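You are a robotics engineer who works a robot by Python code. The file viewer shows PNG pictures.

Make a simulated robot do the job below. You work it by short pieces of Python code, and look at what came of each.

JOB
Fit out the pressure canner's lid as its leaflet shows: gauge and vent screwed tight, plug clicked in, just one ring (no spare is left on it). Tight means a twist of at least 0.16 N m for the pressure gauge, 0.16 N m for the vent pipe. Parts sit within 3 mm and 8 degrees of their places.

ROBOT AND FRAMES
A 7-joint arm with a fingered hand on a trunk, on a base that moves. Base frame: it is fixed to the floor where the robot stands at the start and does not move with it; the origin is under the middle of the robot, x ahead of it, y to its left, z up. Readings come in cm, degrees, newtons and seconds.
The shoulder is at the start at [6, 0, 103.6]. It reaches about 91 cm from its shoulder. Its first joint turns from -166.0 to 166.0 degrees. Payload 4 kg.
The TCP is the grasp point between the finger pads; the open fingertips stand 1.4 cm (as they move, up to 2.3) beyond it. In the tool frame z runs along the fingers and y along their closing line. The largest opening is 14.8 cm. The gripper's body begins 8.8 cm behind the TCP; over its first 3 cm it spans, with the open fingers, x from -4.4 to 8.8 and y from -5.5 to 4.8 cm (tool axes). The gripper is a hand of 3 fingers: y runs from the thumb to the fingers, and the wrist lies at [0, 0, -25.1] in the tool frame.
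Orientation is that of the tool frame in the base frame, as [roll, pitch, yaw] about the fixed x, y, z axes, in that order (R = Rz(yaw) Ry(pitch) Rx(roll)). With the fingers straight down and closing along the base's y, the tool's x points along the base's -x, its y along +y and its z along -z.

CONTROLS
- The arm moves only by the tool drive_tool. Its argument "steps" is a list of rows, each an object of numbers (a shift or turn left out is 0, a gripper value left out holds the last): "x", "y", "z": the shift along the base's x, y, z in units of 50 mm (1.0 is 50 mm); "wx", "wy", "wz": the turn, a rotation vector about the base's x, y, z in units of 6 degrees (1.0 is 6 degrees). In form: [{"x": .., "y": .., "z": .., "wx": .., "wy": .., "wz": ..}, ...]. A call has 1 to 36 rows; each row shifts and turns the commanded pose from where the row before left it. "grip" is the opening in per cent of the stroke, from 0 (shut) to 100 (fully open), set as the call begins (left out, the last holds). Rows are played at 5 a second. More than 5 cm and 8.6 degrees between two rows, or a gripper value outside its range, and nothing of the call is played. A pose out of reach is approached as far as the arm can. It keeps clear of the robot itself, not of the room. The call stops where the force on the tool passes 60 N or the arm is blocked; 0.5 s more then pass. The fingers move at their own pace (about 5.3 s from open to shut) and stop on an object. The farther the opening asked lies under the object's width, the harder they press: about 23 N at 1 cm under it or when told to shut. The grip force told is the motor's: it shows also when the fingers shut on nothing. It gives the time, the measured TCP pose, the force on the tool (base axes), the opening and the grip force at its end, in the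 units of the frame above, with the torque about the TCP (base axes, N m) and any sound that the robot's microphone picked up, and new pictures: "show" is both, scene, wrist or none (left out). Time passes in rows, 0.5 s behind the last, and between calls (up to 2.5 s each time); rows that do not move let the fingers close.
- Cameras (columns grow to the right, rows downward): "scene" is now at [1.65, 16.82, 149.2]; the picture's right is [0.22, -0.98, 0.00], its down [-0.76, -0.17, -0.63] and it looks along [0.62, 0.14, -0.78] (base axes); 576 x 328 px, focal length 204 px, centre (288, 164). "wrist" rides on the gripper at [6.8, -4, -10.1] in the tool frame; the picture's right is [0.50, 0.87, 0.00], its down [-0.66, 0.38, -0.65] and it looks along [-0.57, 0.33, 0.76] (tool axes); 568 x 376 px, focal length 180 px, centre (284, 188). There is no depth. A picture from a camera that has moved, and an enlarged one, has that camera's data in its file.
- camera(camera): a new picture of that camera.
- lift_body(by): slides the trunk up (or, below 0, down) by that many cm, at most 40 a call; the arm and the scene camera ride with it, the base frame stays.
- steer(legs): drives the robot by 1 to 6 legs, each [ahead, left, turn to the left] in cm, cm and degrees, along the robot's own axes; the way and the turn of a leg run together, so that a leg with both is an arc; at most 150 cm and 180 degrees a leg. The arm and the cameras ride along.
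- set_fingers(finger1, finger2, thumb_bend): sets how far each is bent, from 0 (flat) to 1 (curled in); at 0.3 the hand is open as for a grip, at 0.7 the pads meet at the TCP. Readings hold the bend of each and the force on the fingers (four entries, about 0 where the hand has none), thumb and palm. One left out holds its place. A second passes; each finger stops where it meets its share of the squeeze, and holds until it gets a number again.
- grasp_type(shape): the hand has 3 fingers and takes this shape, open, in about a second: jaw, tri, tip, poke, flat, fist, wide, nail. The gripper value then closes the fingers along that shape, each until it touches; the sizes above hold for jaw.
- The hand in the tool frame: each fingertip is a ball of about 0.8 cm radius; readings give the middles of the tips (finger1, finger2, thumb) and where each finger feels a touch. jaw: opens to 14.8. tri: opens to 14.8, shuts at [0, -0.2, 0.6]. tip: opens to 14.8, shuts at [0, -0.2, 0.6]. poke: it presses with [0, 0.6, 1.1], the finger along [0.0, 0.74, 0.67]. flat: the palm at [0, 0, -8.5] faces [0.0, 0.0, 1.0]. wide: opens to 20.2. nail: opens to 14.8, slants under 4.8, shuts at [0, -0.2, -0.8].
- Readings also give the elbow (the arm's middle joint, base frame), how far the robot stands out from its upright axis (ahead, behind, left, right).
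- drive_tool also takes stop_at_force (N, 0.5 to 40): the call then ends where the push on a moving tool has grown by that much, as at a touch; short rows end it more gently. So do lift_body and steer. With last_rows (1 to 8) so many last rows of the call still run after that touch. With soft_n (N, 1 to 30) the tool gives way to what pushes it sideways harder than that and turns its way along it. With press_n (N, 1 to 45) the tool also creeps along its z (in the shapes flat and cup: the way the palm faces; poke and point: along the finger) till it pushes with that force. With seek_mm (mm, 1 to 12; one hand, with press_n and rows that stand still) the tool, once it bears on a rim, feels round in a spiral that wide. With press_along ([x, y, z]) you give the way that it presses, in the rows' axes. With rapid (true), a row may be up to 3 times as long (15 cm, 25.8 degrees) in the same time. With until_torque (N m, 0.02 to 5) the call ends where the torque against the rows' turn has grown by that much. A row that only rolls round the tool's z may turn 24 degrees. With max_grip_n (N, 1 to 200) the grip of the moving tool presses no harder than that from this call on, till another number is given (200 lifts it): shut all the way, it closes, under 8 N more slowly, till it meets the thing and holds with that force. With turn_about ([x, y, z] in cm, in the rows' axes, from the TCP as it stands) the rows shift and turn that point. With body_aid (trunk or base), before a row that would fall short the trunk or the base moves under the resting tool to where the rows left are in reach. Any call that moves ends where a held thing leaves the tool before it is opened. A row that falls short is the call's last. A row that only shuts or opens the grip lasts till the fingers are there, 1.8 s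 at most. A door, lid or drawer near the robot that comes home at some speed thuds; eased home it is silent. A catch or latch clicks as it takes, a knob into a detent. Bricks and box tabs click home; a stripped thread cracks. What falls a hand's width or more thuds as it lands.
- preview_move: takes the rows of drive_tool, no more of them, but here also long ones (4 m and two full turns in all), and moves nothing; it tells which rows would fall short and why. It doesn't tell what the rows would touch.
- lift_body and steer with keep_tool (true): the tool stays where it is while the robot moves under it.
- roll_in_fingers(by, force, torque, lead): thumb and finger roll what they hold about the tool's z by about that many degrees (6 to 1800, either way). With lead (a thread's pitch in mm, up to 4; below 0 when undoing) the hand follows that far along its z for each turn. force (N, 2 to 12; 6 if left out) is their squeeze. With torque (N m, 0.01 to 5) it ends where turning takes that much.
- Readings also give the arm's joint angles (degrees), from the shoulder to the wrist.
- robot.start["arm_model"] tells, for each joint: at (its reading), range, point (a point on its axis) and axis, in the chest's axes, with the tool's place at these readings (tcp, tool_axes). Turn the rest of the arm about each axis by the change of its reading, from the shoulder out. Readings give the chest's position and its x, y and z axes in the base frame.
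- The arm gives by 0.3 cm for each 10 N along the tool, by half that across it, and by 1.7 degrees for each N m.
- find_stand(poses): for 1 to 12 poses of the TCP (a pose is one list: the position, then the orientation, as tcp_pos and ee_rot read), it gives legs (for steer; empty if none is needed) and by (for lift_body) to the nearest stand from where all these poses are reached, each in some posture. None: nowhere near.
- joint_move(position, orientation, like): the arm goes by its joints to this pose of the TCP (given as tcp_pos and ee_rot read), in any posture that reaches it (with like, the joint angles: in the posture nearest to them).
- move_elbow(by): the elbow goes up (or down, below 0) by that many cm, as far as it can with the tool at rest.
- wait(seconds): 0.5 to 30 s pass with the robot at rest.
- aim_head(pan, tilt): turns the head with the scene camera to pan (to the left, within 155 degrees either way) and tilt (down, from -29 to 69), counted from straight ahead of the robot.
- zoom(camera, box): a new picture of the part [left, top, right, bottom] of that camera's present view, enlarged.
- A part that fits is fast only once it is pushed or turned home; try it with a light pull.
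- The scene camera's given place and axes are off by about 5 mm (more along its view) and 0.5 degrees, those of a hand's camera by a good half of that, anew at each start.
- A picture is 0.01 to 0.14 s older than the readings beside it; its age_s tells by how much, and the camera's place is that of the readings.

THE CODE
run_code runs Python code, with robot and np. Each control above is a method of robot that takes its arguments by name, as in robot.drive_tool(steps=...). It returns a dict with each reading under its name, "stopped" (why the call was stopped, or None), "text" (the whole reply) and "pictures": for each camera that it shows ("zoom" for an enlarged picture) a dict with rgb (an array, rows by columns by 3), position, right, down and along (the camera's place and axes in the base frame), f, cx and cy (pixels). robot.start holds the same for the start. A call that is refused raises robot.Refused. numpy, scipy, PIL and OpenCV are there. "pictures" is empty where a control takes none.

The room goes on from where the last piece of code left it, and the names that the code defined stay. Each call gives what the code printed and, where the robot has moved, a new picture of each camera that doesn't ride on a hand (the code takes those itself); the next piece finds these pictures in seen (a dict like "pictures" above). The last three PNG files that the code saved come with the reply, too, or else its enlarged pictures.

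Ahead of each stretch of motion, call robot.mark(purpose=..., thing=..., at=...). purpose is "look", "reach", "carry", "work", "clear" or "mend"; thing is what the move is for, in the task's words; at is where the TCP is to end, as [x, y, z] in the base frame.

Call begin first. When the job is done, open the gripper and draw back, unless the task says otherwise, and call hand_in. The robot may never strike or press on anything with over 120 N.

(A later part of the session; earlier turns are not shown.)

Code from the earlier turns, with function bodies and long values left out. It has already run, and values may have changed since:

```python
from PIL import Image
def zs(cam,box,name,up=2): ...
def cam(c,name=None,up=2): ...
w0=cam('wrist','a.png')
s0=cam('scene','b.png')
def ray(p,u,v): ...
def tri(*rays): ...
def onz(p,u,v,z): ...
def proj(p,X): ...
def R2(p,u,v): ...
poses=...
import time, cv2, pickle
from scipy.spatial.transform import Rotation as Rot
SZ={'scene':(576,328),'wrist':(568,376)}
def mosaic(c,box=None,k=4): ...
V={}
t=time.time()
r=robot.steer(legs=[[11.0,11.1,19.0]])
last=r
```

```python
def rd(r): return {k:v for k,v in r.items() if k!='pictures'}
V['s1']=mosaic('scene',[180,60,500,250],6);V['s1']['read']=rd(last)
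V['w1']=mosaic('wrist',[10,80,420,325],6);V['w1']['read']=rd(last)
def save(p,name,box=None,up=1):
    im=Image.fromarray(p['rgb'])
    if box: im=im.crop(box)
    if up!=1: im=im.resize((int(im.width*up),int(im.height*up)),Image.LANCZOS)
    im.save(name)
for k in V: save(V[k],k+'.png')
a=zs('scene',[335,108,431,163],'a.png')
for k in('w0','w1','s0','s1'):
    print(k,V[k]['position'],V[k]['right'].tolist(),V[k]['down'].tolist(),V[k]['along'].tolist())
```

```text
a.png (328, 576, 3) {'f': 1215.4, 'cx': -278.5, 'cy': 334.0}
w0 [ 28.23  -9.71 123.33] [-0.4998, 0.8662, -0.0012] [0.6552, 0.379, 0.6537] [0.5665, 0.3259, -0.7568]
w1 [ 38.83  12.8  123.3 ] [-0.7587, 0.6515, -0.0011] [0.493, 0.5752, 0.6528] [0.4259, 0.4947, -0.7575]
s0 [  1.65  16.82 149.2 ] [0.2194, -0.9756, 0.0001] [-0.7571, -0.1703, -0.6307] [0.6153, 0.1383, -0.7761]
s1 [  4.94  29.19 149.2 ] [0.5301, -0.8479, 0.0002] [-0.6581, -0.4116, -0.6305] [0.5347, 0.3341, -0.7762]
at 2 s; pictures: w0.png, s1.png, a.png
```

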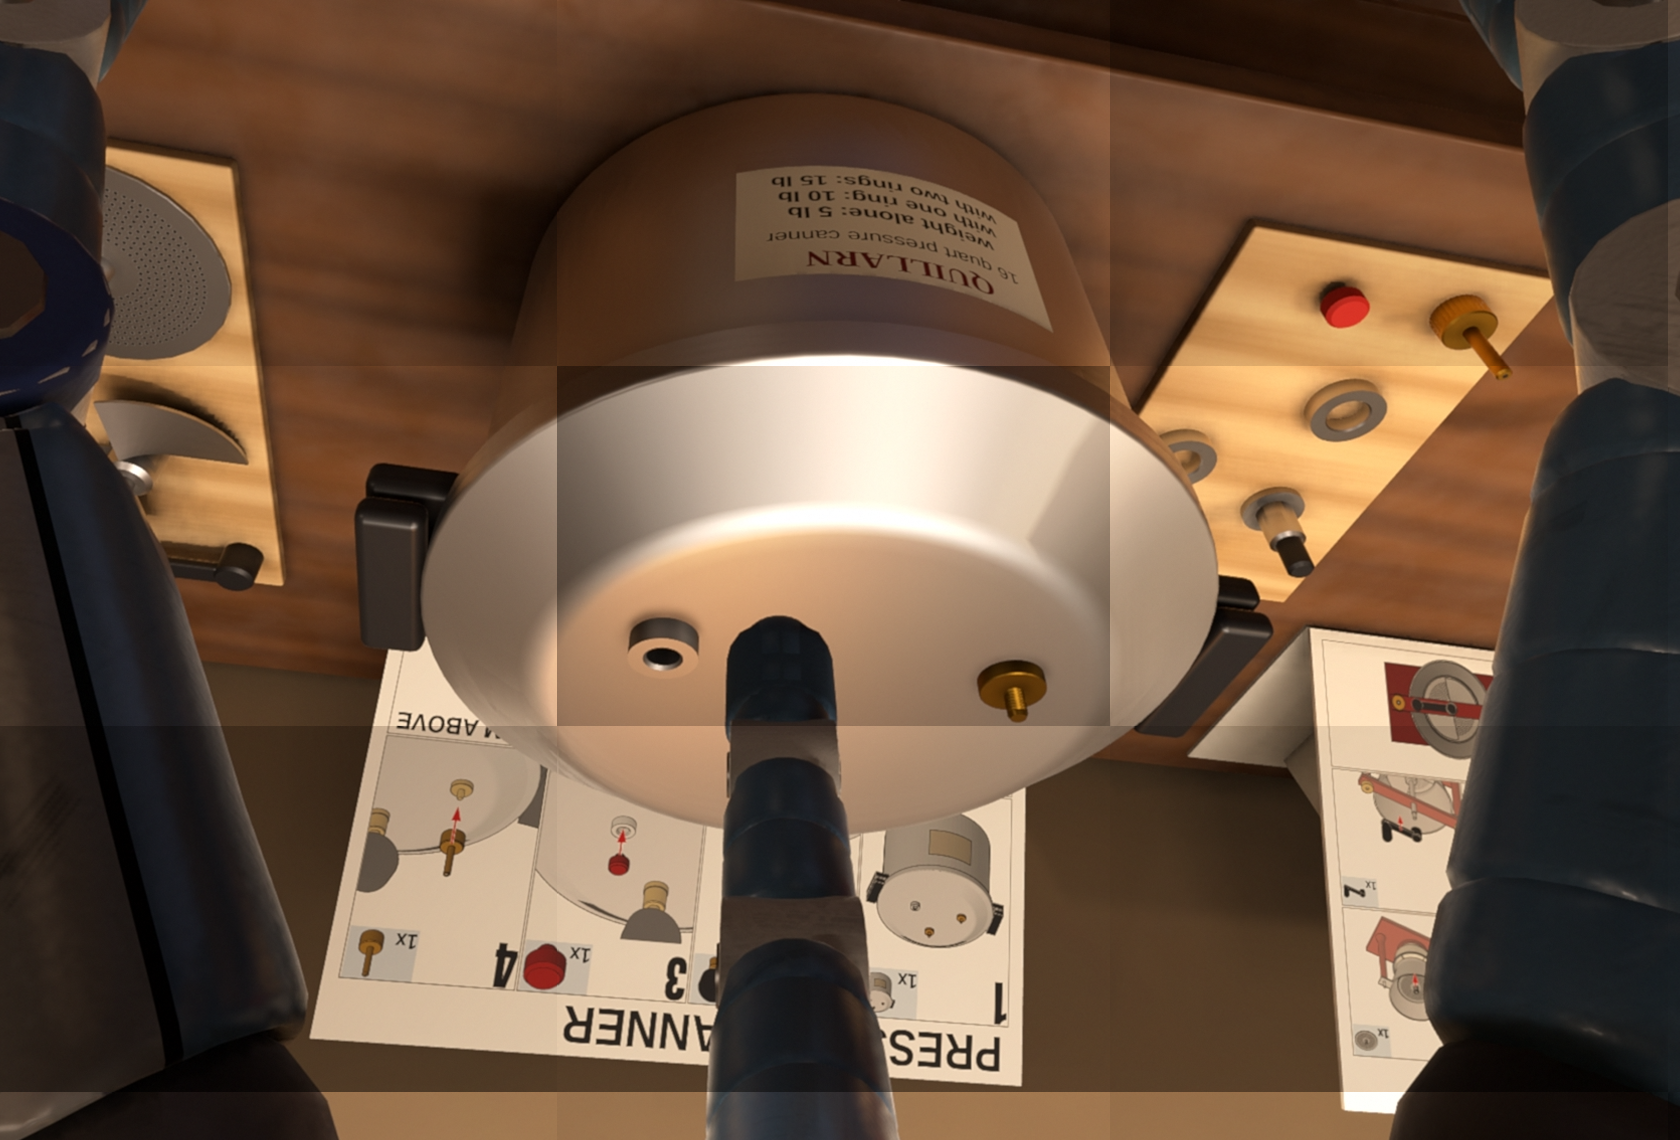

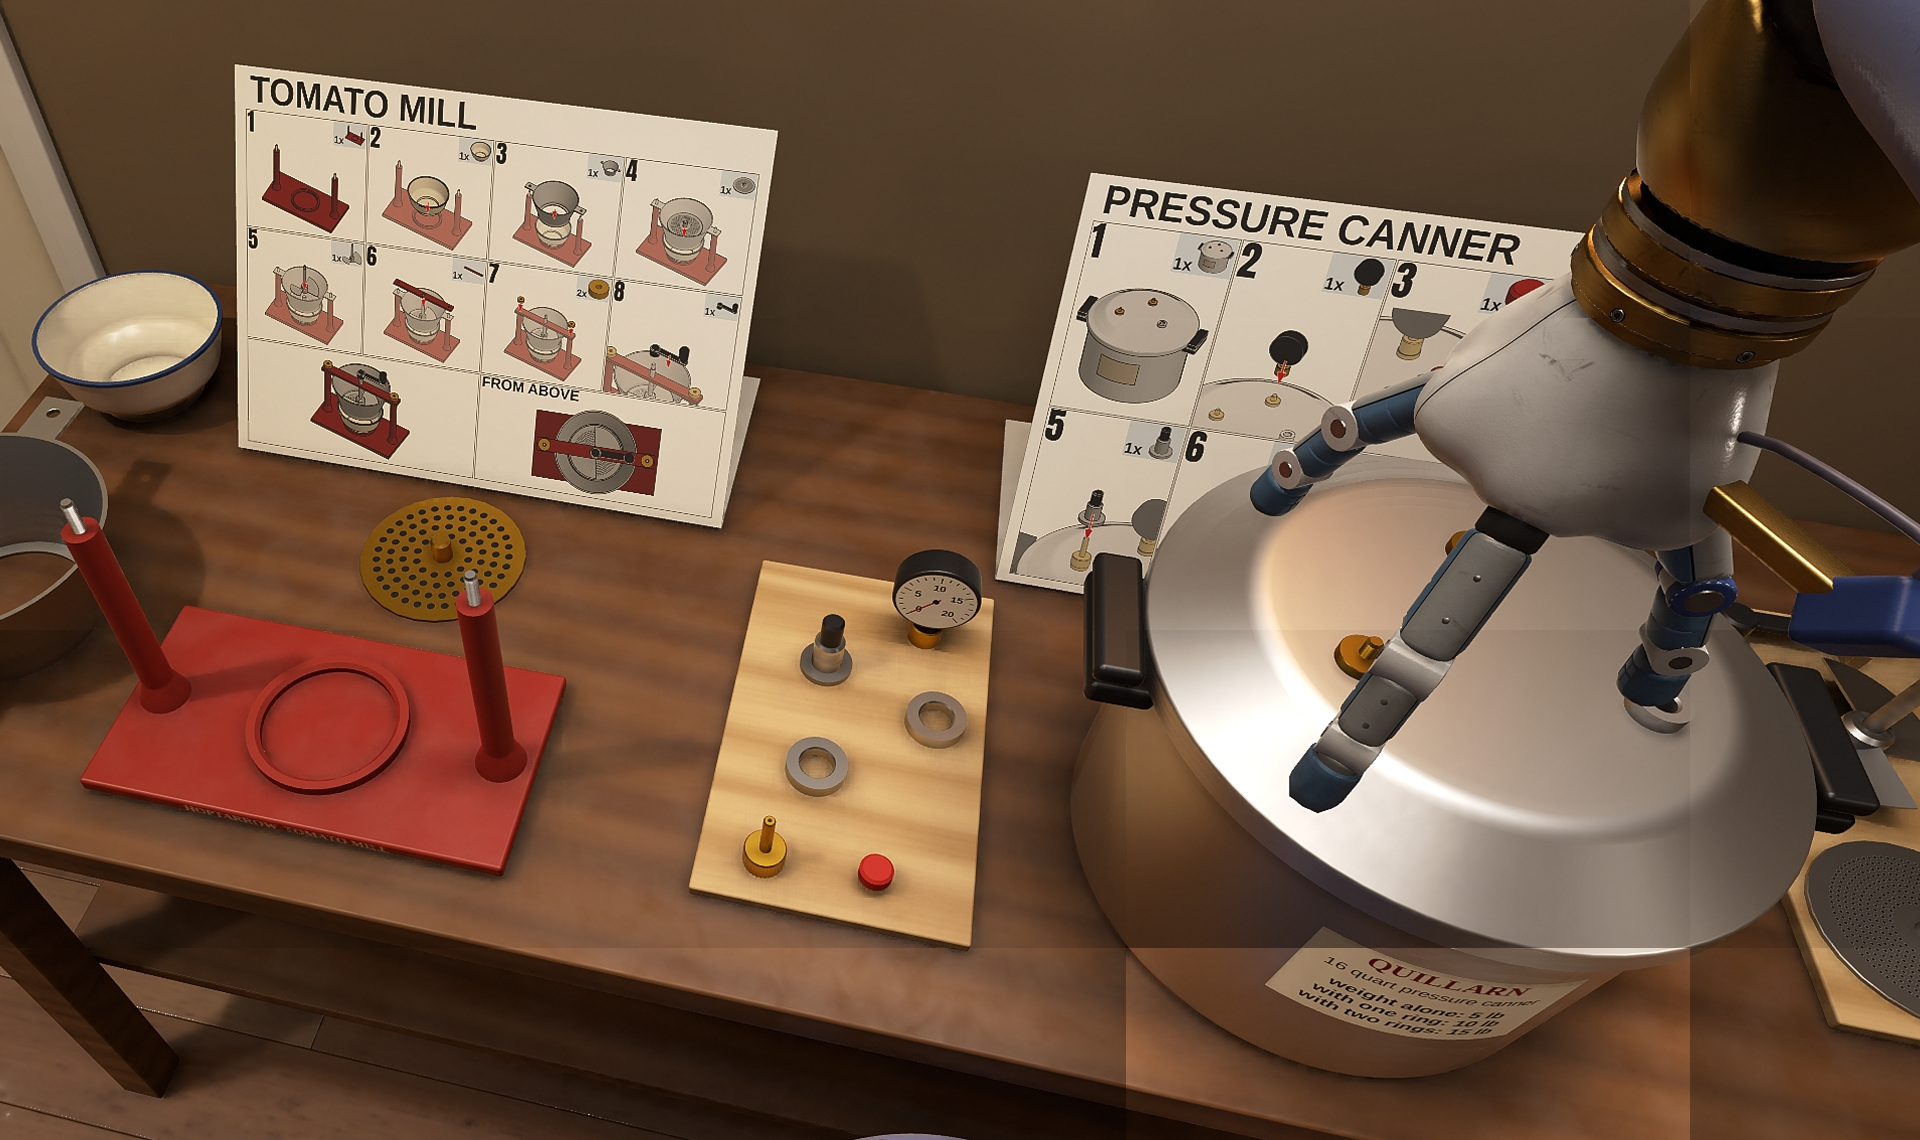

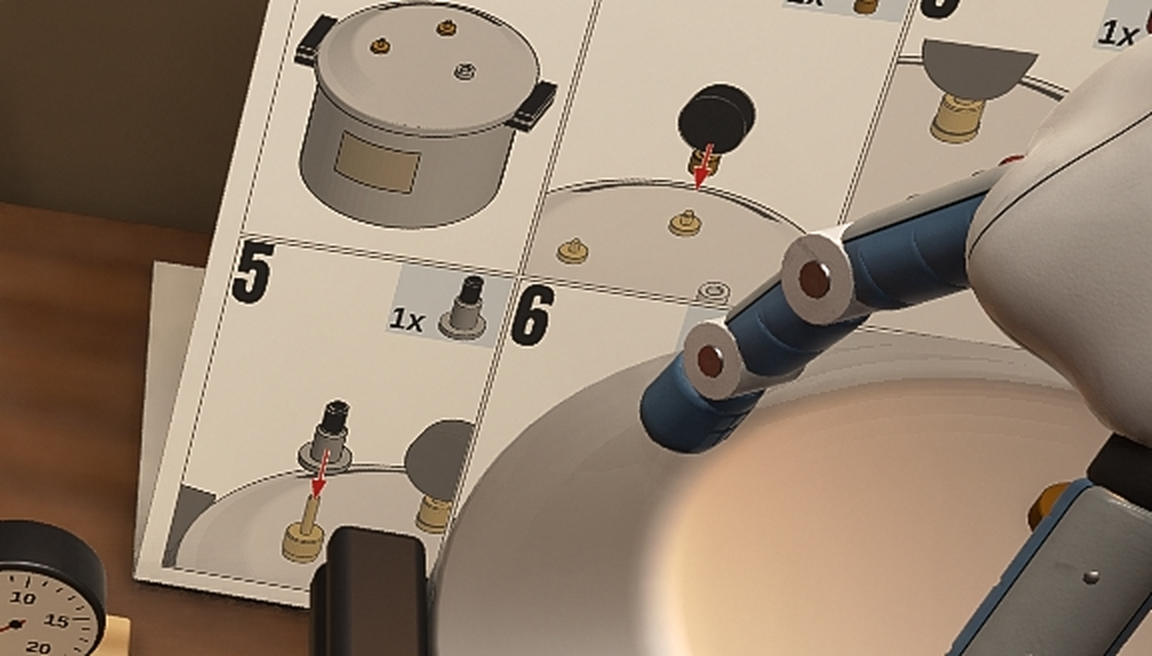

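View /workdir/runs/start0/s1.png

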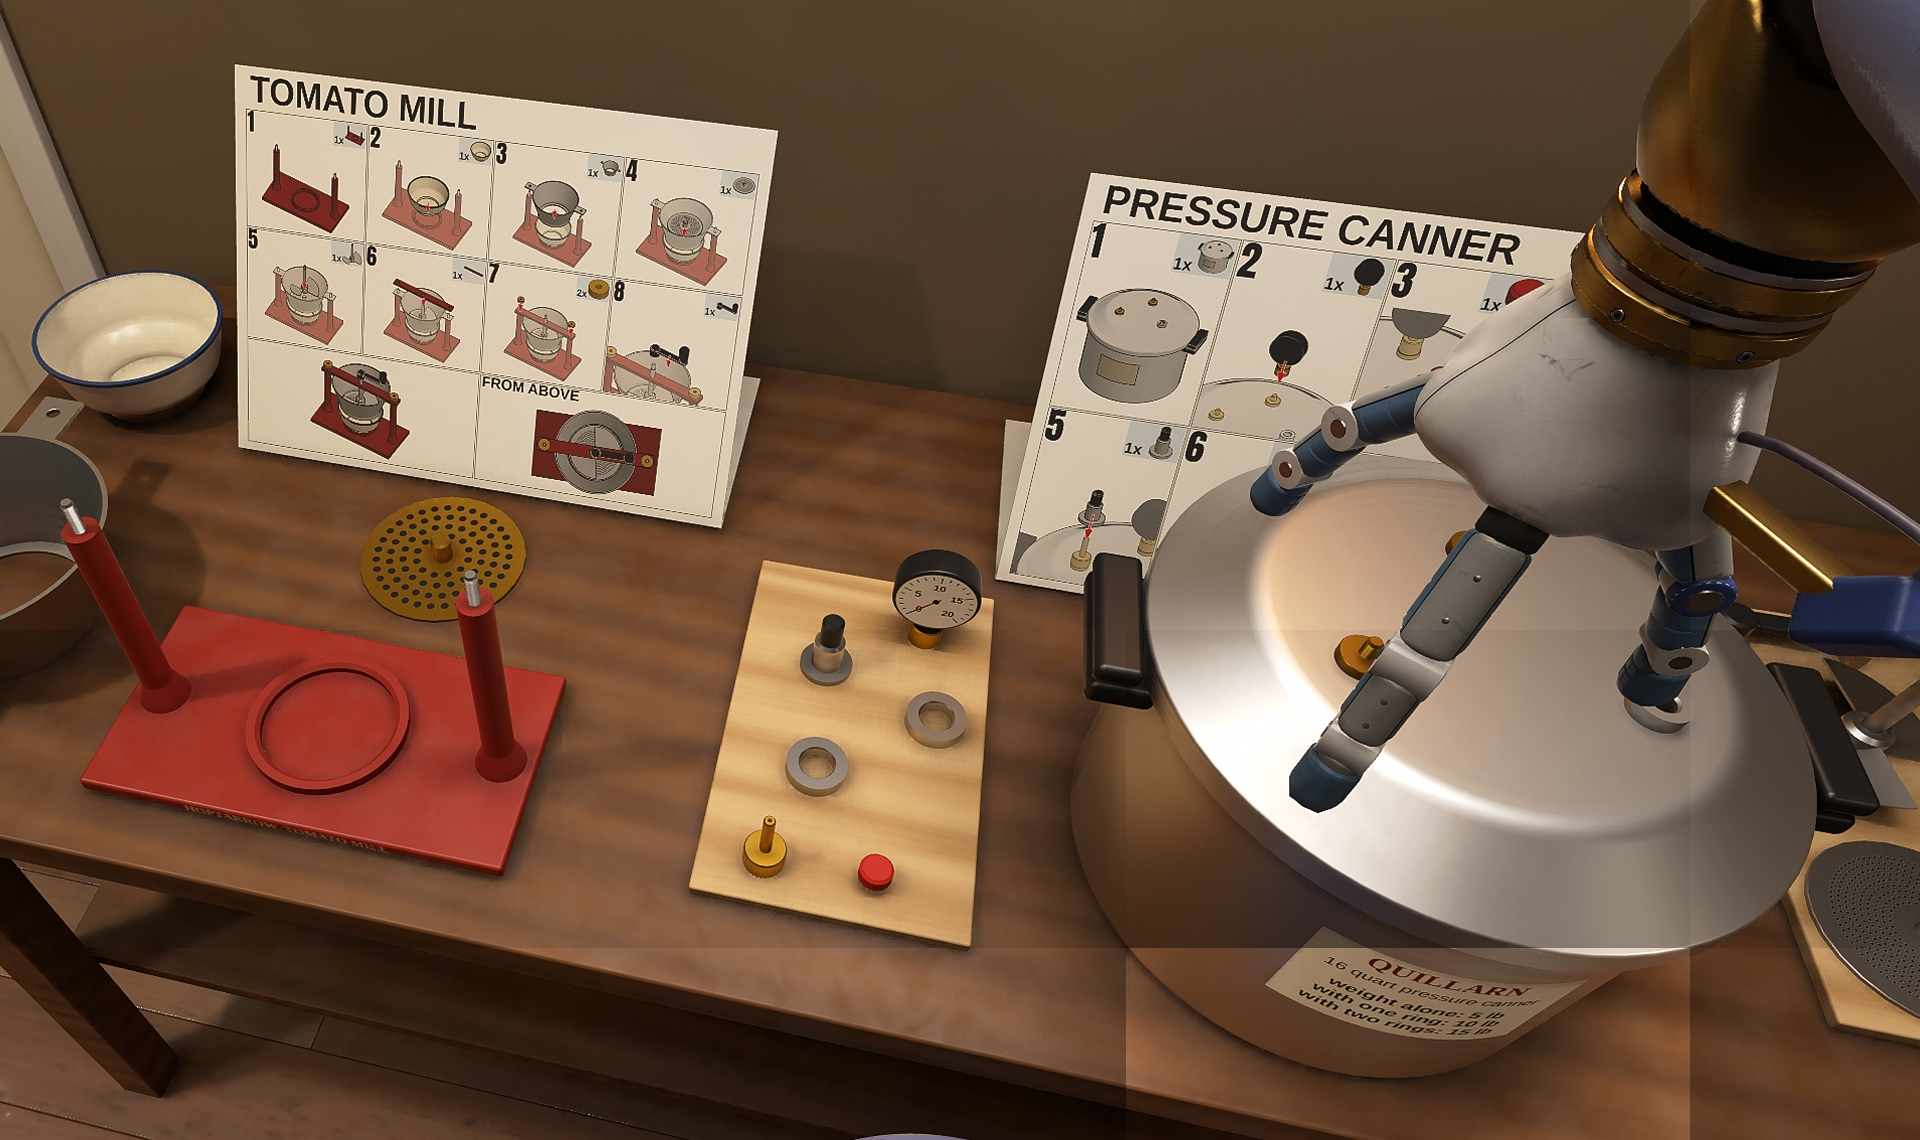

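View /workdir/runs/start0/w1.png

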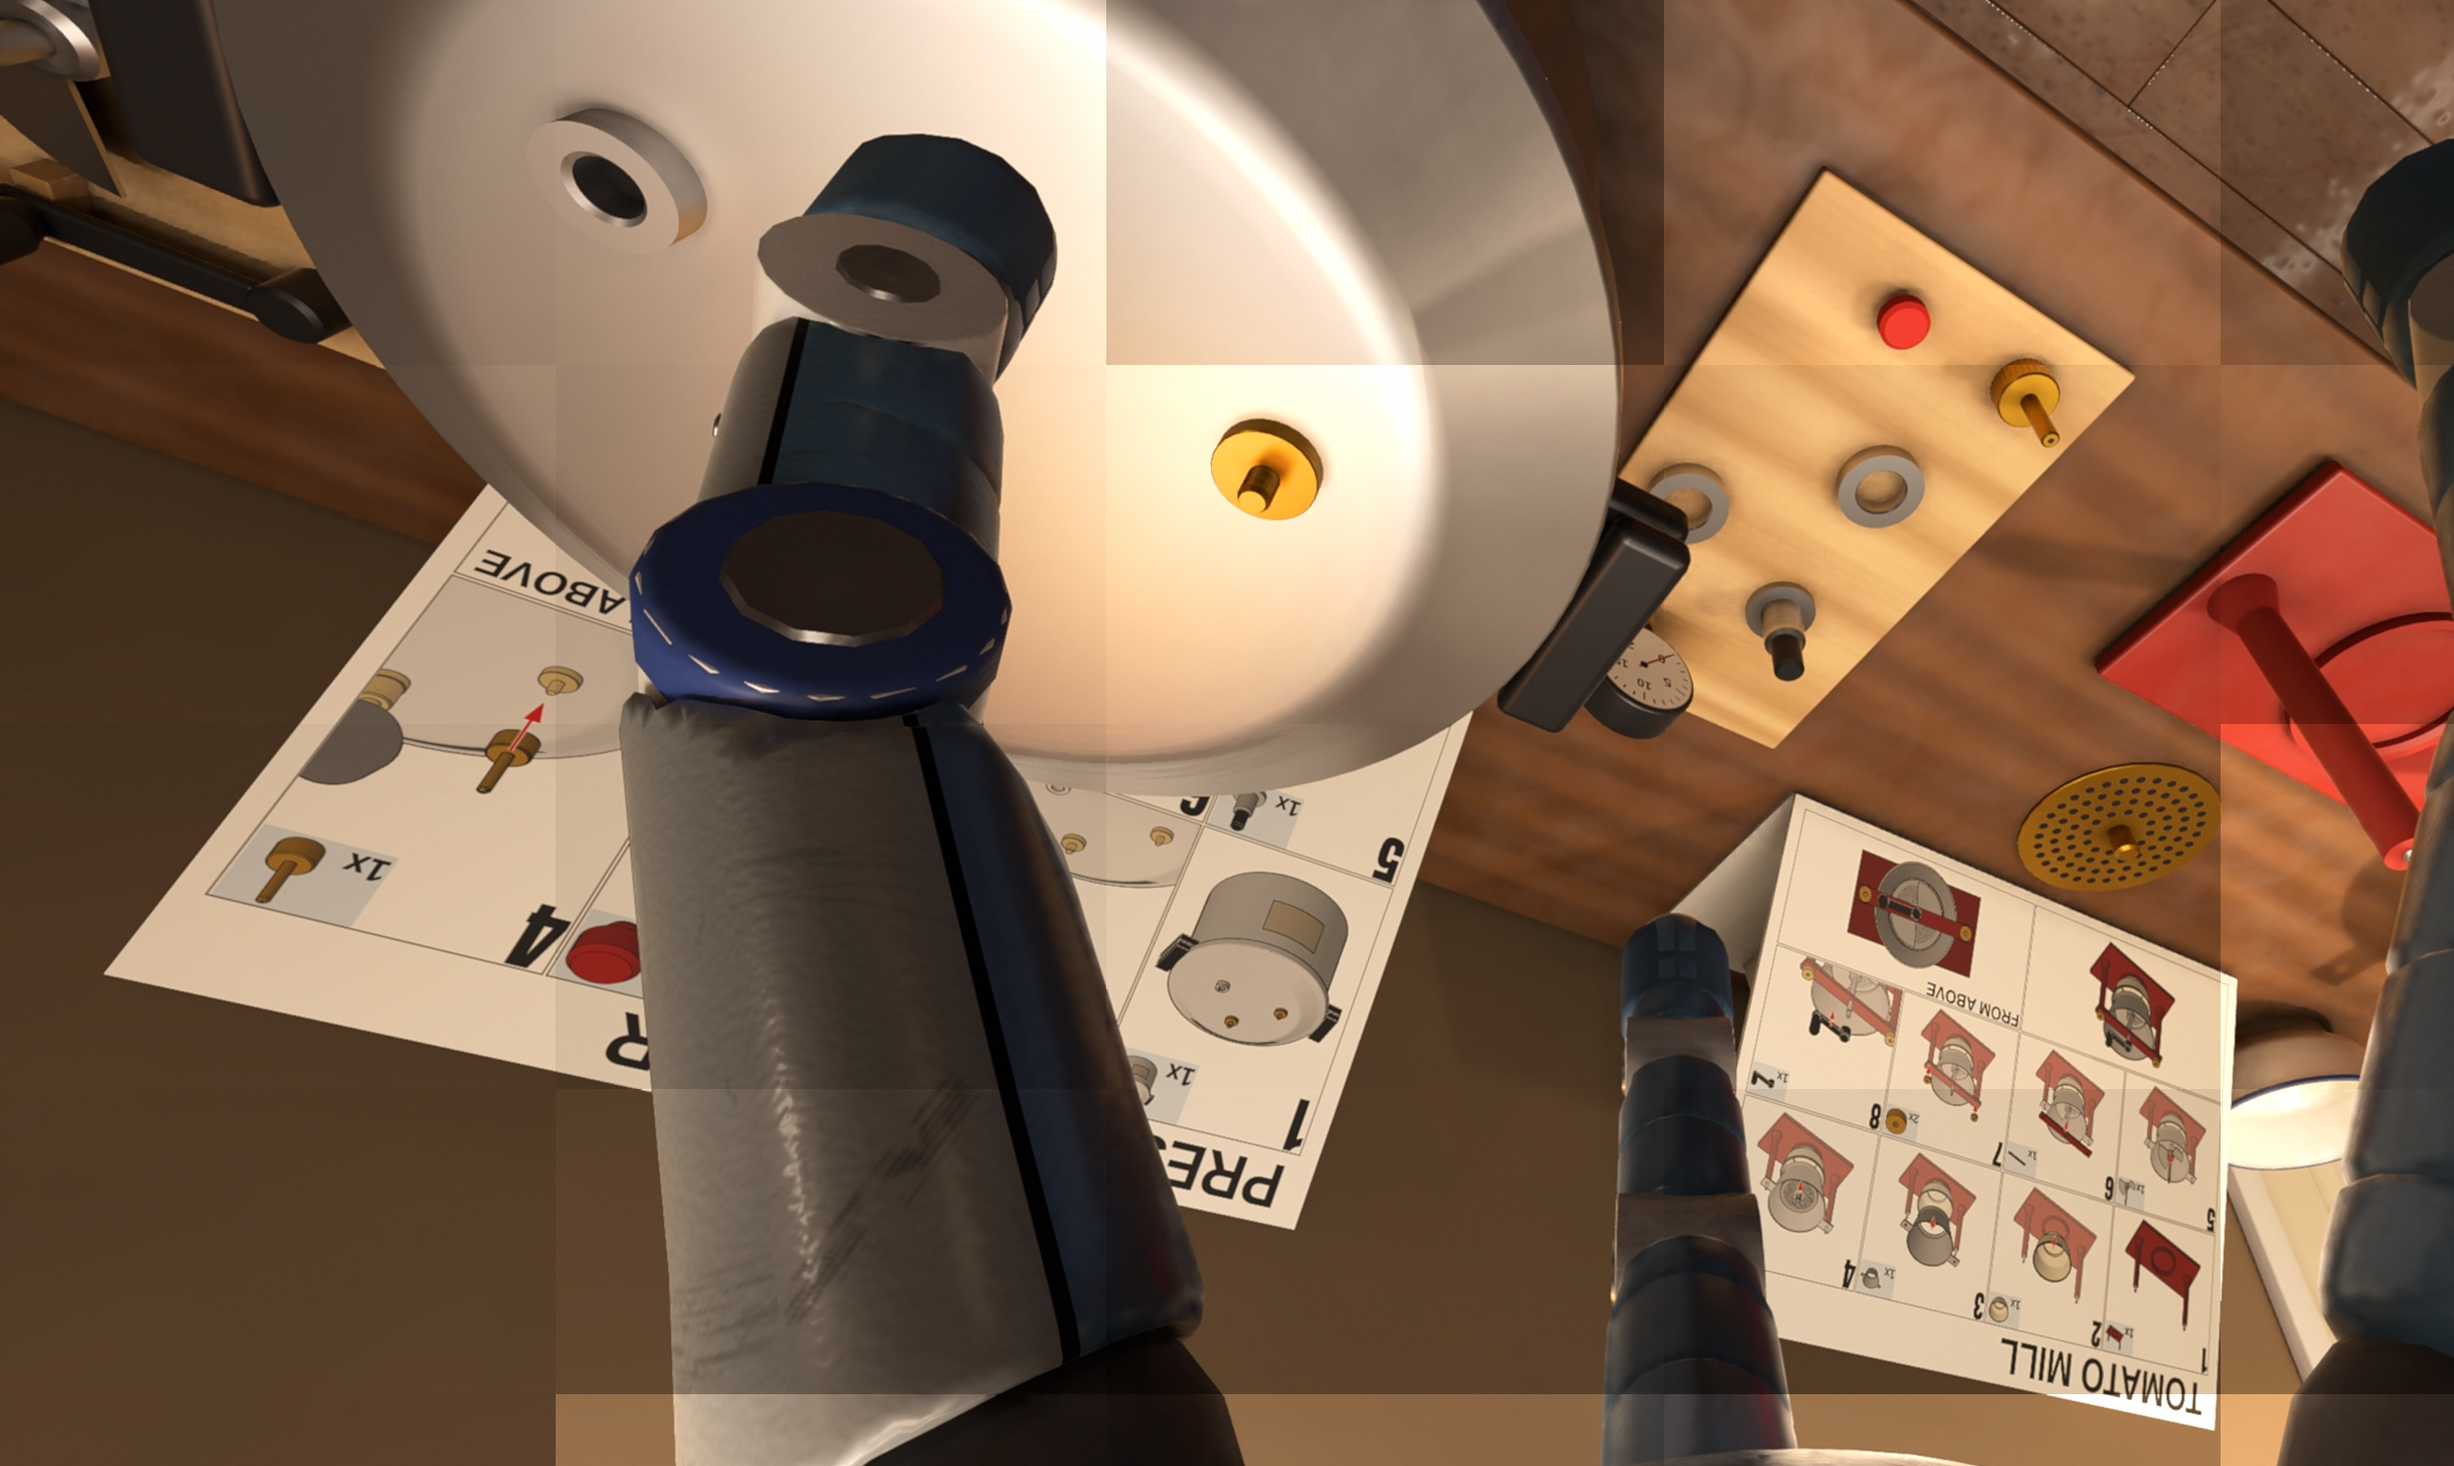

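```python
from scipy.optimize import least_squares
O={}
O['s0']=dict(cTL=(961.5,85),cTR=(1502,56.5),cBL=(991,474),tTL=(67,130),tTR=(665,98),tBR=(727,490),tBL=(198,530),bNL=(757,820),bNR=(1024,794),bFL=(773,510),bFR=(992,493),
  plug=(926,752),vent=(812,734),ring1=(855.5,676),ring2=(958,606),weight=(840,546),dial=(929,504),vstud=(1247,423),sock=(1472,416),gstud=(1325,318))
O['s1']=dict(cTL=(1090.5,173),cBL=(996,579),tTL=(235,65),tTR=(778,131),tBR=(721,527),tBL=(239,447),bNL=(690,887),bNR=(970,944),bFL=(763,561),bFR=(994,599),
  plug=(876,869),vent=(769,820),ring1=(817,763),ring2=(936.5,716),weight=(834,622),dial=(936,602))
O['w0']=dict(cTL=(1021.5,1086),cTR=(310,1038),tTR=(1342,1109),tBR=(1310,629),bNR=(1255,227),bFL=(1285,602),plug=(1347,311),vent=(1503,374),ring1=(1348,415),weight=(1300,568),vstud=(1018,715),sock=(663,658))
O['w1']=dict(cTL=(1298,1233),cTR=(104,976),tTL=(2220,1434),tBR=(1799,796),tBL=(2243,982),bNL=(2141,378),bNR=(1829,171),bFL=(1779,751),plug=(1908,326),vent=(2055,440),ring1=(1885.5,491.5),weight=(1794,668),dial=(1648,666),vstud=(1255.5,500),sock=(605,189))
def crops(items,name,h=24,up=5,cols=7):
    tiles=[]
    for key,lab,uvs in items:
        img=V[key]['rgb'] if isinstance(key,str) else key['rgb']
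        uvs=np.atleast_2d(uvs);u,v=uvs[0]
        x0,y0=int(round(u))-h,int(round(v))-h
        t=np.array(Image.fromarray(img).crop((x0,y0,x0+2*h,y0+2*h)).resize((2*h*up,2*h*up),Image.BICUBIC))
        for (uu,vv),col in zip(uvs,[(0,255,0),(0,200,255)]):
            cv2.drawMarker(t,(int((uu-x0)*up),int((vv-y0)*up)),col,cv2.MARKER_CROSS,13,1)
        cv2.putText(t,f'{key if isinstance(key,str) else ""} {lab}',(3,14),0,0.5,(0,255,255),1);tiles.append(t)
    while len(tiles)%cols: tiles.append(np.zeros_like(tiles[0]))
    Image.fromarray(np.vstack([np.hstack(tiles[i:i+cols]) for i in range(0,len(tiles),cols)])).save(name)
def Rc(p): 
    M=np.stack([p['right'],p['down'],p['along']],1);U,_,Vt=np.linalg.svd(M);return U@Vt
CAL={'scene':np.zeros(6),'wrist':np.zeros(6)}
def corr(p,c=None,camn=None):
    camn=camn or p.get('cam') or ('scene' if p['position'][2]>140 else 'wrist')
    c=CAL[camn] if c is None else c
    R=Rc(p);q=dict(p);q['position']=np.array(p['position'])+R@c[:3]
    R2_=R@Rot.from_rotvec(np.radians(c[3:])).as_matrix()
    q['right'],q['down'],q['along']=R2_.T;return q
P={}
def BA(verbose=True):
    names=sorted({n for k in O for n in O[k] if sum(n in O[j] for j in O)>=2})
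    X0=[tri(*[ray(corr(V[k]),*O[k][n]) for k in O if n in O[k]])[0] for n in names]
    def res(x,det=False):
        c={'scene':x[:6],'wrist':x[6:12]};X=dict(zip(names,x[12:].reshape(-1,3)));out=[];D=[]
        for k in O:
            q=corr(V[k],c[V[k]['cam']])
            for n,uv in O[k].items():
                if n in X:
                    e=proj(q,X[n])-uv;out+=list(e/0.8);D.append((k,n,e))
        out+=list(x[:6]/np.array([.4,.4,.6,.4,.4,.4]))+list(x[6:12]/np.array([.3,.3,.4,.25,.25,.25]))
        bz=[X[n][2] for n in('bNL','bNR','bFL','bFR')];out+=list((bz-np.mean(bz))/0.05)
        out+=[(X['cTL'][2]-X['cTR'][2])/0.03,(X['tTL'][2]-X['tTR'][2])/0.03]
        return D if det else np.array(out)
    s=least_squares(res,np.r_[CAL['scene'],CAL['wrist'],np.ravel(X0)],loss='soft_l1',f_scale=1.5)
    CAL['scene'],CAL['wrist']=s.x[:6],s.x[6:12]
    sd=np.sqrt(np.diag(np.linalg.inv(s.jac.T@s.jac)))
    P.update(zip(names,s.x[12:].reshape(-1,3)))
    D=res(s.x,True)
    print('rms',np.sqrt(np.mean([e**2 for _,_,e in D])),[(k,n,e.round(1)) for k,n,e in D if np.abs(e).max()>2])
    print('scene',s.x[:6],sd[:6]);print('wrist',s.x[6:12],sd[6:12])
    if verbose:
        for i,n in enumerate(names): print(n,P[n],sd[12+3*i:15+3*i])
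BA()
crops([(k,n,uv) for k in('s0','s1') for n,uv in O[k].items()],'a.png',h=20,up=5,cols=8)
crops([(k,n,uv) for k in('w0','w1') for n,uv in O[k].items()],'b.png',h=25,up=4,cols=8)
```

```text
rms 0.575348541670175 [('w1', 'weight', array([-0.5,  2.3]))]
scene [ 0.254  0.328 -0.24  -0.316  0.38   0.136] [0.162 0.252 0.258 0.119 0.132 0.143]
wrist [-0.01   0.136  0.047 -0.151 -0.081 -0.248] [0.273 0.249 0.317 0.096 0.127 0.15 ]
bFL [63.859 54.339 77.772] [0.407 0.334 0.401]
bFR [69.638 37.506 77.755] [0.446 0.326 0.403]
bNL [36.772 45.064 77.736] [0.287 0.232 0.401]
bNR [42.535 28.28  77.757] [0.315 0.233 0.4  ]
cBL [71.647 38.125 77.796] [0.678 0.349 0.67 ]
cTL [ 85.899  42.957 103.304] [0.483 0.376 0.359]
cTR [ 99.336   3.605 103.323] [0.568 0.411 0.36 ]
dial [62.274 40.218 83.222] [0.398 0.307 0.4  ]
plug [43.424 35.298 79.186] [0.316 0.242 0.401]
ring1 [48.788 42.133 78.709] [0.338 0.266 0.401]
ring2 [57.091 36.89  78.102] [0.53  0.299 0.628]
sock [ 59.409   4.844 101.193] [0.389 0.293 0.347]
tBL [52.068 98.554 77.308] [0.392 0.443 0.419]
tBR [65.593 59.059 77.328] [0.417 0.351 0.411]
tTL [ 66.147 103.413 103.083] [0.442 0.475 0.357]
tTR [ 79.75   63.88  103.075] [0.468 0.396 0.356]
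vent [41.049 42.007 82.627] [0.303 0.243 0.391]
vstud [ 55.103  17.561 101.848] [0.362 0.271 0.348]
weight [57.155 45.554 82.707] [0.373 0.297 0.392]
at 2 s; pictures: a.png, b.png
```

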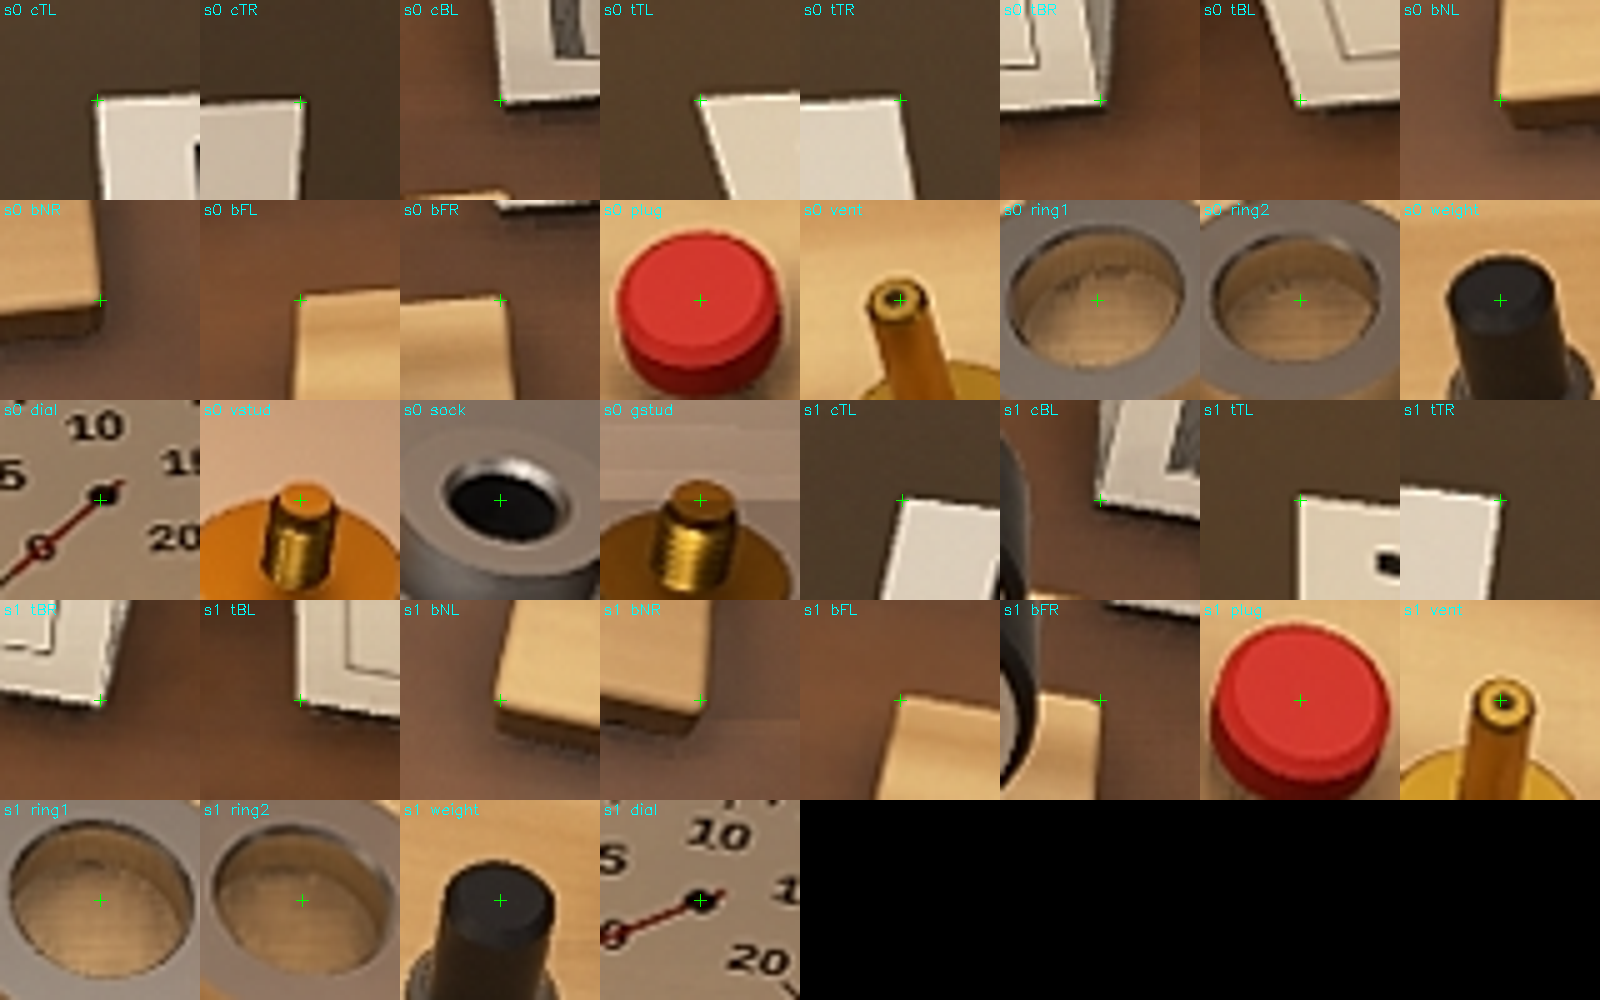

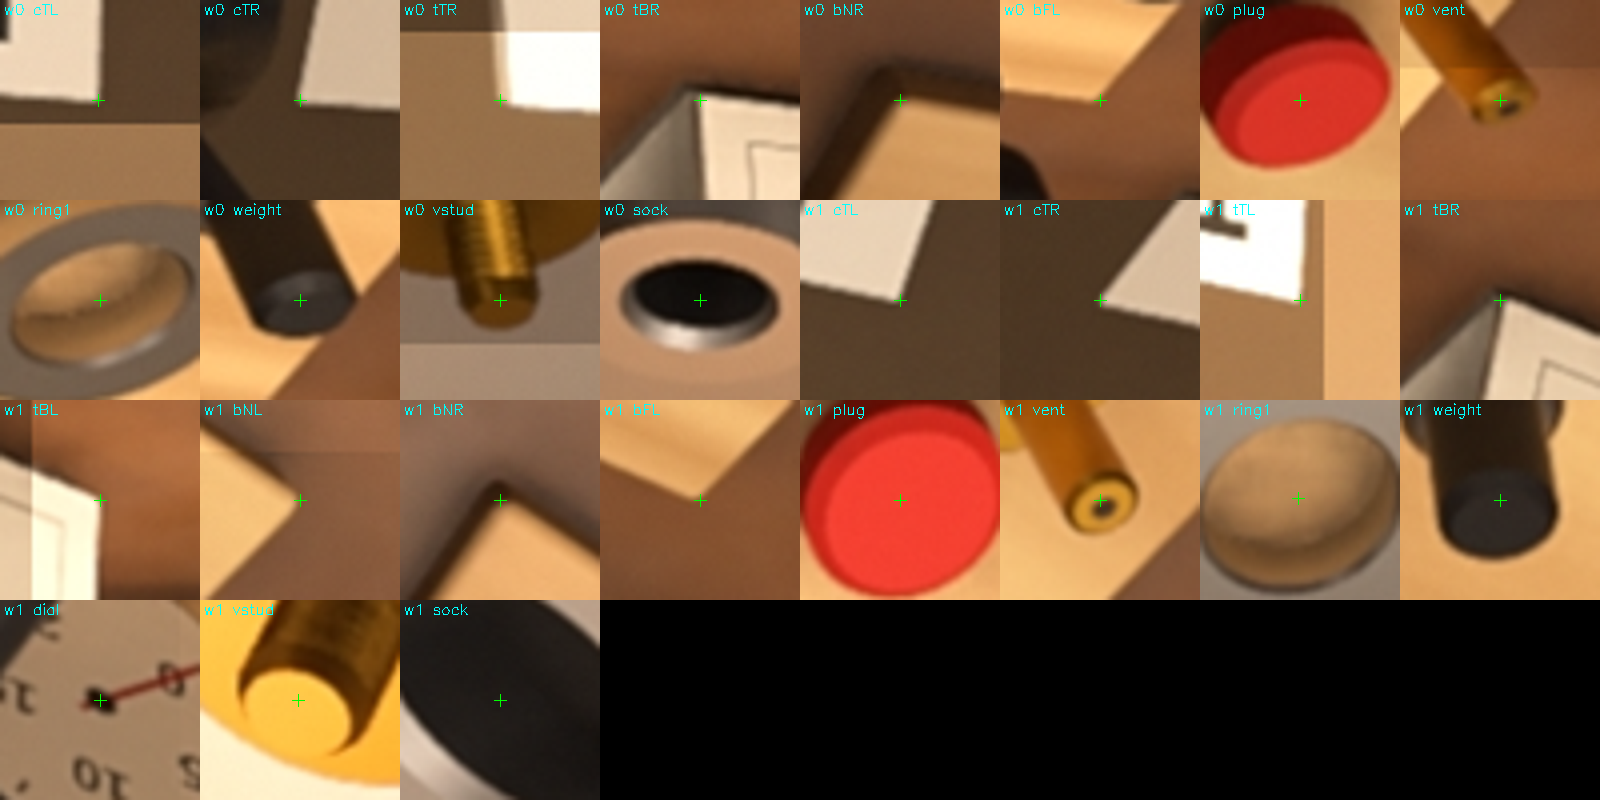

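```python
O['s0'].update(cTL=(961.5,84.5),cTR=(1503,55.7),cBL=(991.5,474),tTL=(67,129.2),tTR=(665,97.5),tBR=(727,490.5),tBL=(198,530.5),bNL=(756.5,819.5),bNR=(1024,793.8),bFL=(773,509.3),bFR=(993,492.4),plug=(926.3,750.3),vent=(811.3,733.8),ring1=(855.6,675.4),ring2=(957.4,605.3),weight=(840.2,545.6),dial=(929.6,503),vstud=(1248,423),sock=(1473,416),gstud=(1325.4,317.8))
O['s1'].update(cTL=(1090.6,172.5),cBL=(995.6,579.5),tTL=(235,64.2),tTR=(778.2,130.5),tBR=(721,528),tBL=(239,447.3),bNL=(689.5,887.5),bNR=(970.3,945.5),bFL=(762.7,560),bFR=(994.5,599.2),plug=(876.1,868),vent=(769.5,820.7),ring1=(817.2,763),ring2=(936.5,715.8),weight=(834,622.4),dial=(936,602.3))
O['w0'].update(cTL=(1021.8,1086.5),cTR=(309.7,1038.7),tTR=(1344,1110.3),tBR=(1309.5,627.5),bNR=(1254.3,225.5),bFL=(1284,602),plug=(1348.3,313.8),vent=(1504.5,375.3),ring1=(1348.3,416.3),weight=(1301,569.3),vstud=(1018.3,716.5),sock=(662.8,659))
O['w1'].update(cTL=(1298,1233),cTR=(104,977),tTL=(2220,1434.7),tBR=(1800,795),tBL=(2243,980.7),bNL=(2141,378.5),bNR=(1829.3,170),bFL=(1778,751),plug=(1909.2,328.5),vent=(2055.8,442),ring1=(1886,493),weight=(1793.2,672),dial=(1648,666),vstud=(1255.2,503),sock=(605,189))
BA()
LOG=[(V['w0']['read'],V['w0']['position'],Rc(V['w0'])),(V['w1']['read'],V['w1']['position'],Rc(V['w1']))]
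def Rt(e): return Rot.from_euler('xyz',e,degrees=True).as_matrix()
def upd():
    global T_ct,R_ct
    T_ct=np.mean([R.T@(np.array(r['tcp_pos'])-p) for r,p,R in LOG],0)
    R_ct=Rot.from_matrix([R.T@Rt(r['ee_rot']) for r,p,R in LOG]).mean().as_matrix()
upd()
def tcp_of(p): R=Rc(p);return np.array(p['position'])+R@T_ct,R@R_ct
def pose():
    return tcp_of(robot.camera(camera='wrist')['pictures']['wrist'])
def Rpsi(psi): return Rt([180,0,180+psi])
def psi_of(R): return np.degrees(np.arctan2(-R[1,0],-R[0,0]))
KEYS=['time','tcp_pos','ee_rot','contact_force','moment','width','grasp_force','bend','finger forces','fingertips','joint angles','trunk travel left (down, up)']
def rep(r,log=True,full=False):
    global last; last=r
    if full: print(r['text'])
    else:
        skip=('shape','elbow','robot x','stands out','chest','head pan')
        print(' | '.join(l for l in r['text'].split('\n') if not l.startswith(skip)))
    p=robot.camera(camera='wrist')['pictures']['wrist']
    if log: LOG.append((rd(r),np.array(p['position']),Rc(p)));upd()
    X,R=tcp_of(p);print('  -> tcp',X.round(2),'psi %.2f'%psi_of(R),'zaxis',R[:,2].round(4),'stopped:',r['stopped'])
def rows_from(pts,Rs):
    rows=[]
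    for i in range(1,len(pts)):
        d=(pts[i]-pts[i-1])/5;w=np.degrees(Rot.from_matrix(Rs[i]@Rs[i-1].T).as_rotvec())/6
        rows.append(dict(zip(('x','y','z','wx','wy','wz'),[round(float(v),5) for v in np.r_[d,w]])))
    return rows
from math import comb
def plan(ctrl,dpsi=0,Rend=None,vmax=3.5,rot_span=(0,1),n=None,start=None):
    """Bezier from the present pose through control points; turns by dpsi about z on the way, ends at Rend"""
    X0,R0=start or pose();C=np.array([X0]+[np.array(c,float) for c in ctrl]);m=len(C)-1
    u=np.linspace(0,1,400);B=sum(comb(m,i)*(u**i*(1-u)**(m-i))[:,None]*C[i] for i in range(m+1))
    L=np.r_[0,np.cumsum(np.linalg.norm(np.diff(B,axis=0),axis=1))]
    Rz=lambda a:Rot.from_euler('z',a,degrees=True).as_matrix()
    e=np.zeros(3) if Rend is None else Rot.from_matrix(Rend@(Rz(dpsi)@R0).T).as_rotvec()
    def ease(t,a=0.25):
        t=np.clip(t,0,1);return np.where(t<a,t*t/(2*a),np.where(t>1-a,1-a-(1-t)**2/(2*a),t-a/2))/(1-a)
    for N in ([n] if n else range(2,80)):
        t=np.linspace(0,1,N+1);s=ease(t)*L[-1]
        pts=np.stack([np.interp(s,L,B[:,k]) for k in range(3)],1)
        f=ease((t-rot_span[0])/(rot_span[1]-rot_span[0]),0.12)
        Rs=[Rot.from_rotvec(e*g).as_matrix()@Rz(dpsi*g)@R0 for g in f]
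        rows=rows_from(pts,Rs)
        if max(np.linalg.norm([r['x'],r['y'],r['z']]) for r in rows)*5<=vmax and max(np.linalg.norm([r['wx'],r['wy'],r['wz']]) for r in rows)*6<=8.4: break
    plan.pts=pts;return rows
rows=plan([[58,40,113],[64,41,106],[64,41,93]],dpsi=-90.4,Rend=Rpsi(-71.1),rot_span=(0,0.9))
print(len(rows));print(plan.pts.round(1));print(robot.preview_move(steps=rows)['text'])
```

```text
rms 0.44622926203359764 []
scene [ 0.225  0.209 -0.212 -0.42   0.385  0.107] [0.161 0.24  0.253 0.118 0.131 0.141]
wrist [-0.001  0.088  0.047 -0.146 -0.078 -0.256] [0.272 0.239 0.316 0.097 0.125 0.15 ]
bFL [63.926 54.394 77.657] [0.405 0.332 0.398]
bFR [69.693 37.478 77.652] [0.442 0.324 0.399]
bNL [36.75  45.106 77.644] [0.285 0.23  0.398]
bNR [42.484 28.25  77.66 ] [0.313 0.232 0.396]
cBL [71.854 38.182 77.46 ] [0.678 0.348 0.671]
cTL [ 85.881  42.978 103.272] [0.48  0.374 0.355]
cTR [ 99.369   3.602 103.296] [0.565 0.409 0.356]
dial [62.252 40.206 83.189] [0.394 0.303 0.395]
plug [43.395 35.293 79.354] [0.313 0.241 0.398]
ring1 [48.757 42.129 78.75 ] [0.335 0.264 0.398]
ring2 [56.858 36.87  78.386] [0.524 0.296 0.622]
sock [ 59.355   4.834 101.198] [0.385 0.291 0.343]
tBL [52.001 98.563 77.179] [0.39  0.44  0.418]
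tBR [65.52  59.06  77.195] [0.413 0.348 0.407]
tTL [ 66.052 103.273 103.115] [0.438 0.469 0.353]
tTR [ 79.574  63.83  103.118] [0.464 0.392 0.352]
vent [41.002 42.012 82.684] [0.3   0.239 0.386]
vstud [ 55.097  17.569 101.866] [0.358 0.269 0.344]
weight [57.159 45.577 82.755] [0.369 0.294 0.388]
17
[[ 44.1  18.7 113.1]
 [ 44.3  19.  113.1]
 [ 44.9  20.  113.1]
 [ 46.   21.6 113.1]
 [ 47.5  23.8 112.9]
 [ 49.4  26.5 112.7]
 [ 51.4  29.1 112.3]
 [ 53.4  31.6 111.6]
 [ 55.5  34.  110.7]
 [ 57.6  36.2 109.4]
 [ 59.5  38.1 107.6]
 [ 61.3  39.5 105.2]
 [ 62.6  40.4 102.3]
 [ 63.5  40.8  99.2]
 [ 63.8  41.   96.5]
 [ 64.   41.   94.6]
 [ 64.   41.   93.4]
 [ 64.   41.   93. ]]
every row is in reach
fingertips at the last pose, as now bent (base frame): [[65.5, 49.1, 92.4], [70.1, 35.7, 92.4], [56.2, 38.4, 92.4]]
at 2 s; pictures: scene
```

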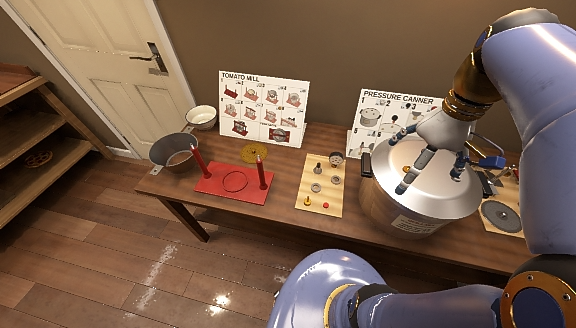

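```python
robot.mark(purpose='reach',thing='pressure gauge',at=[64,41,93])
rep(robot.drive_tool(steps=rows,grip=50))
def snap(key,sbox=None,wbox=None,k=6):
    if sbox: V['s'+key]=mosaic('scene',sbox,k);V['s'+key]['read']=rd(last);save(V['s'+key],'s'+key+'.png')
    if wbox: V['w'+key]=mosaic('wrist',wbox,k);V['w'+key]['read']=rd(last);save(V['w'+key],'w'+key+'.png')
w=cam('wrist','a.png')
```

```text
time: 6.1 | tcp_pos: [63.96, 41.04, 92.99] | ee_rot: [-179.7, -0.1, 109.0] | contact_force: [0.0, -1.2, -0.8] | moment: [0.0, -0.02, 0.02] | width: 7.45 | grasp_force: 0.0 | bend: [0.5, 0.5, 0.5] | finger forces: [0.1, 0.0, 0.0, 0.0, 0.0, 0.1] | fingertips: [[3.9, 2.2, 0.6], [-3.91, 2.29, 0.52], [0.07, -4.53, 0.61]] | joint angles: [-6.1, 40.8, 4.4, 71.0, -3.0, 68.6, 10.9] | joints allow a turn about the tool's z of: [180.0, -210.0] | trunk travel left (down, up): [-47.1, 11.9]
  -> tcp [63.88 41.06 93.05] psi -71.05 zaxis [-0.005  0.001 -1.   ] stopped: None
at 6 s; pictures: scene, a.png
```

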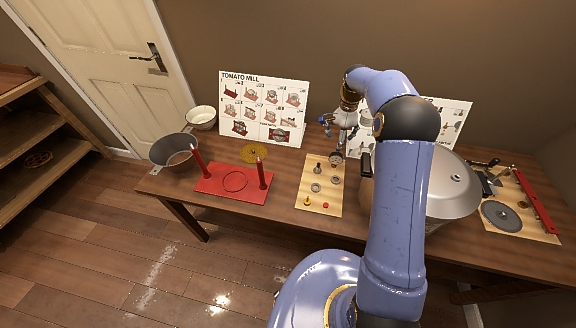

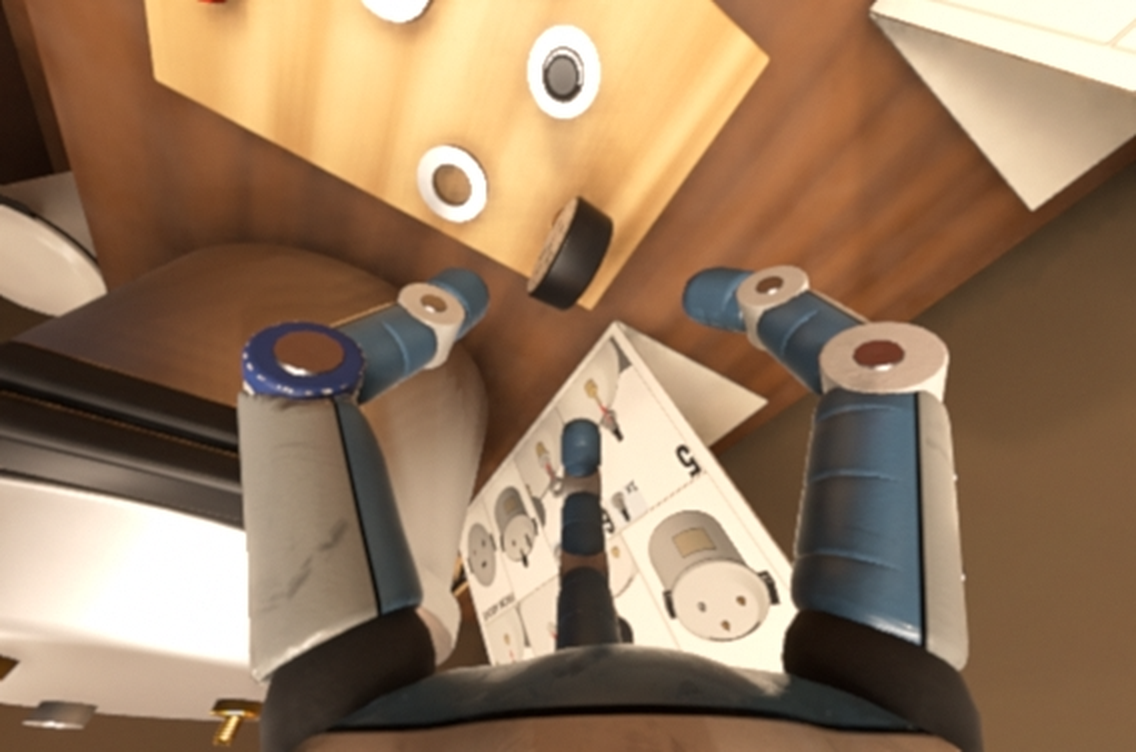

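```python
snap('2',[290,90,480,220],[60,0,400,376])
def rect(p,name,s=34):
    q=corr(p);TL,TR,BL=P['cTL'],P['cTR'],P['cBL']
    W=int(np.linalg.norm(TR-TL)*s);H=int(np.linalg.norm(BL-TL)*s)
    src=np.float32([proj(q,x) for x in(TL,TR,TR+BL-TL,BL)])
    M=cv2.getPerspectiveTransform(src,np.float32([[0,0],[W,0],[W,H],[0,H]]))
    Image.fromarray(cv2.warpPerspective(p['rgb'],M,(W,H),flags=cv2.INTER_CUBIC)).save(name)
rect(V['w2'],'a.png')
```

```text
at 6 s; pictures: s2.png, a.png
```

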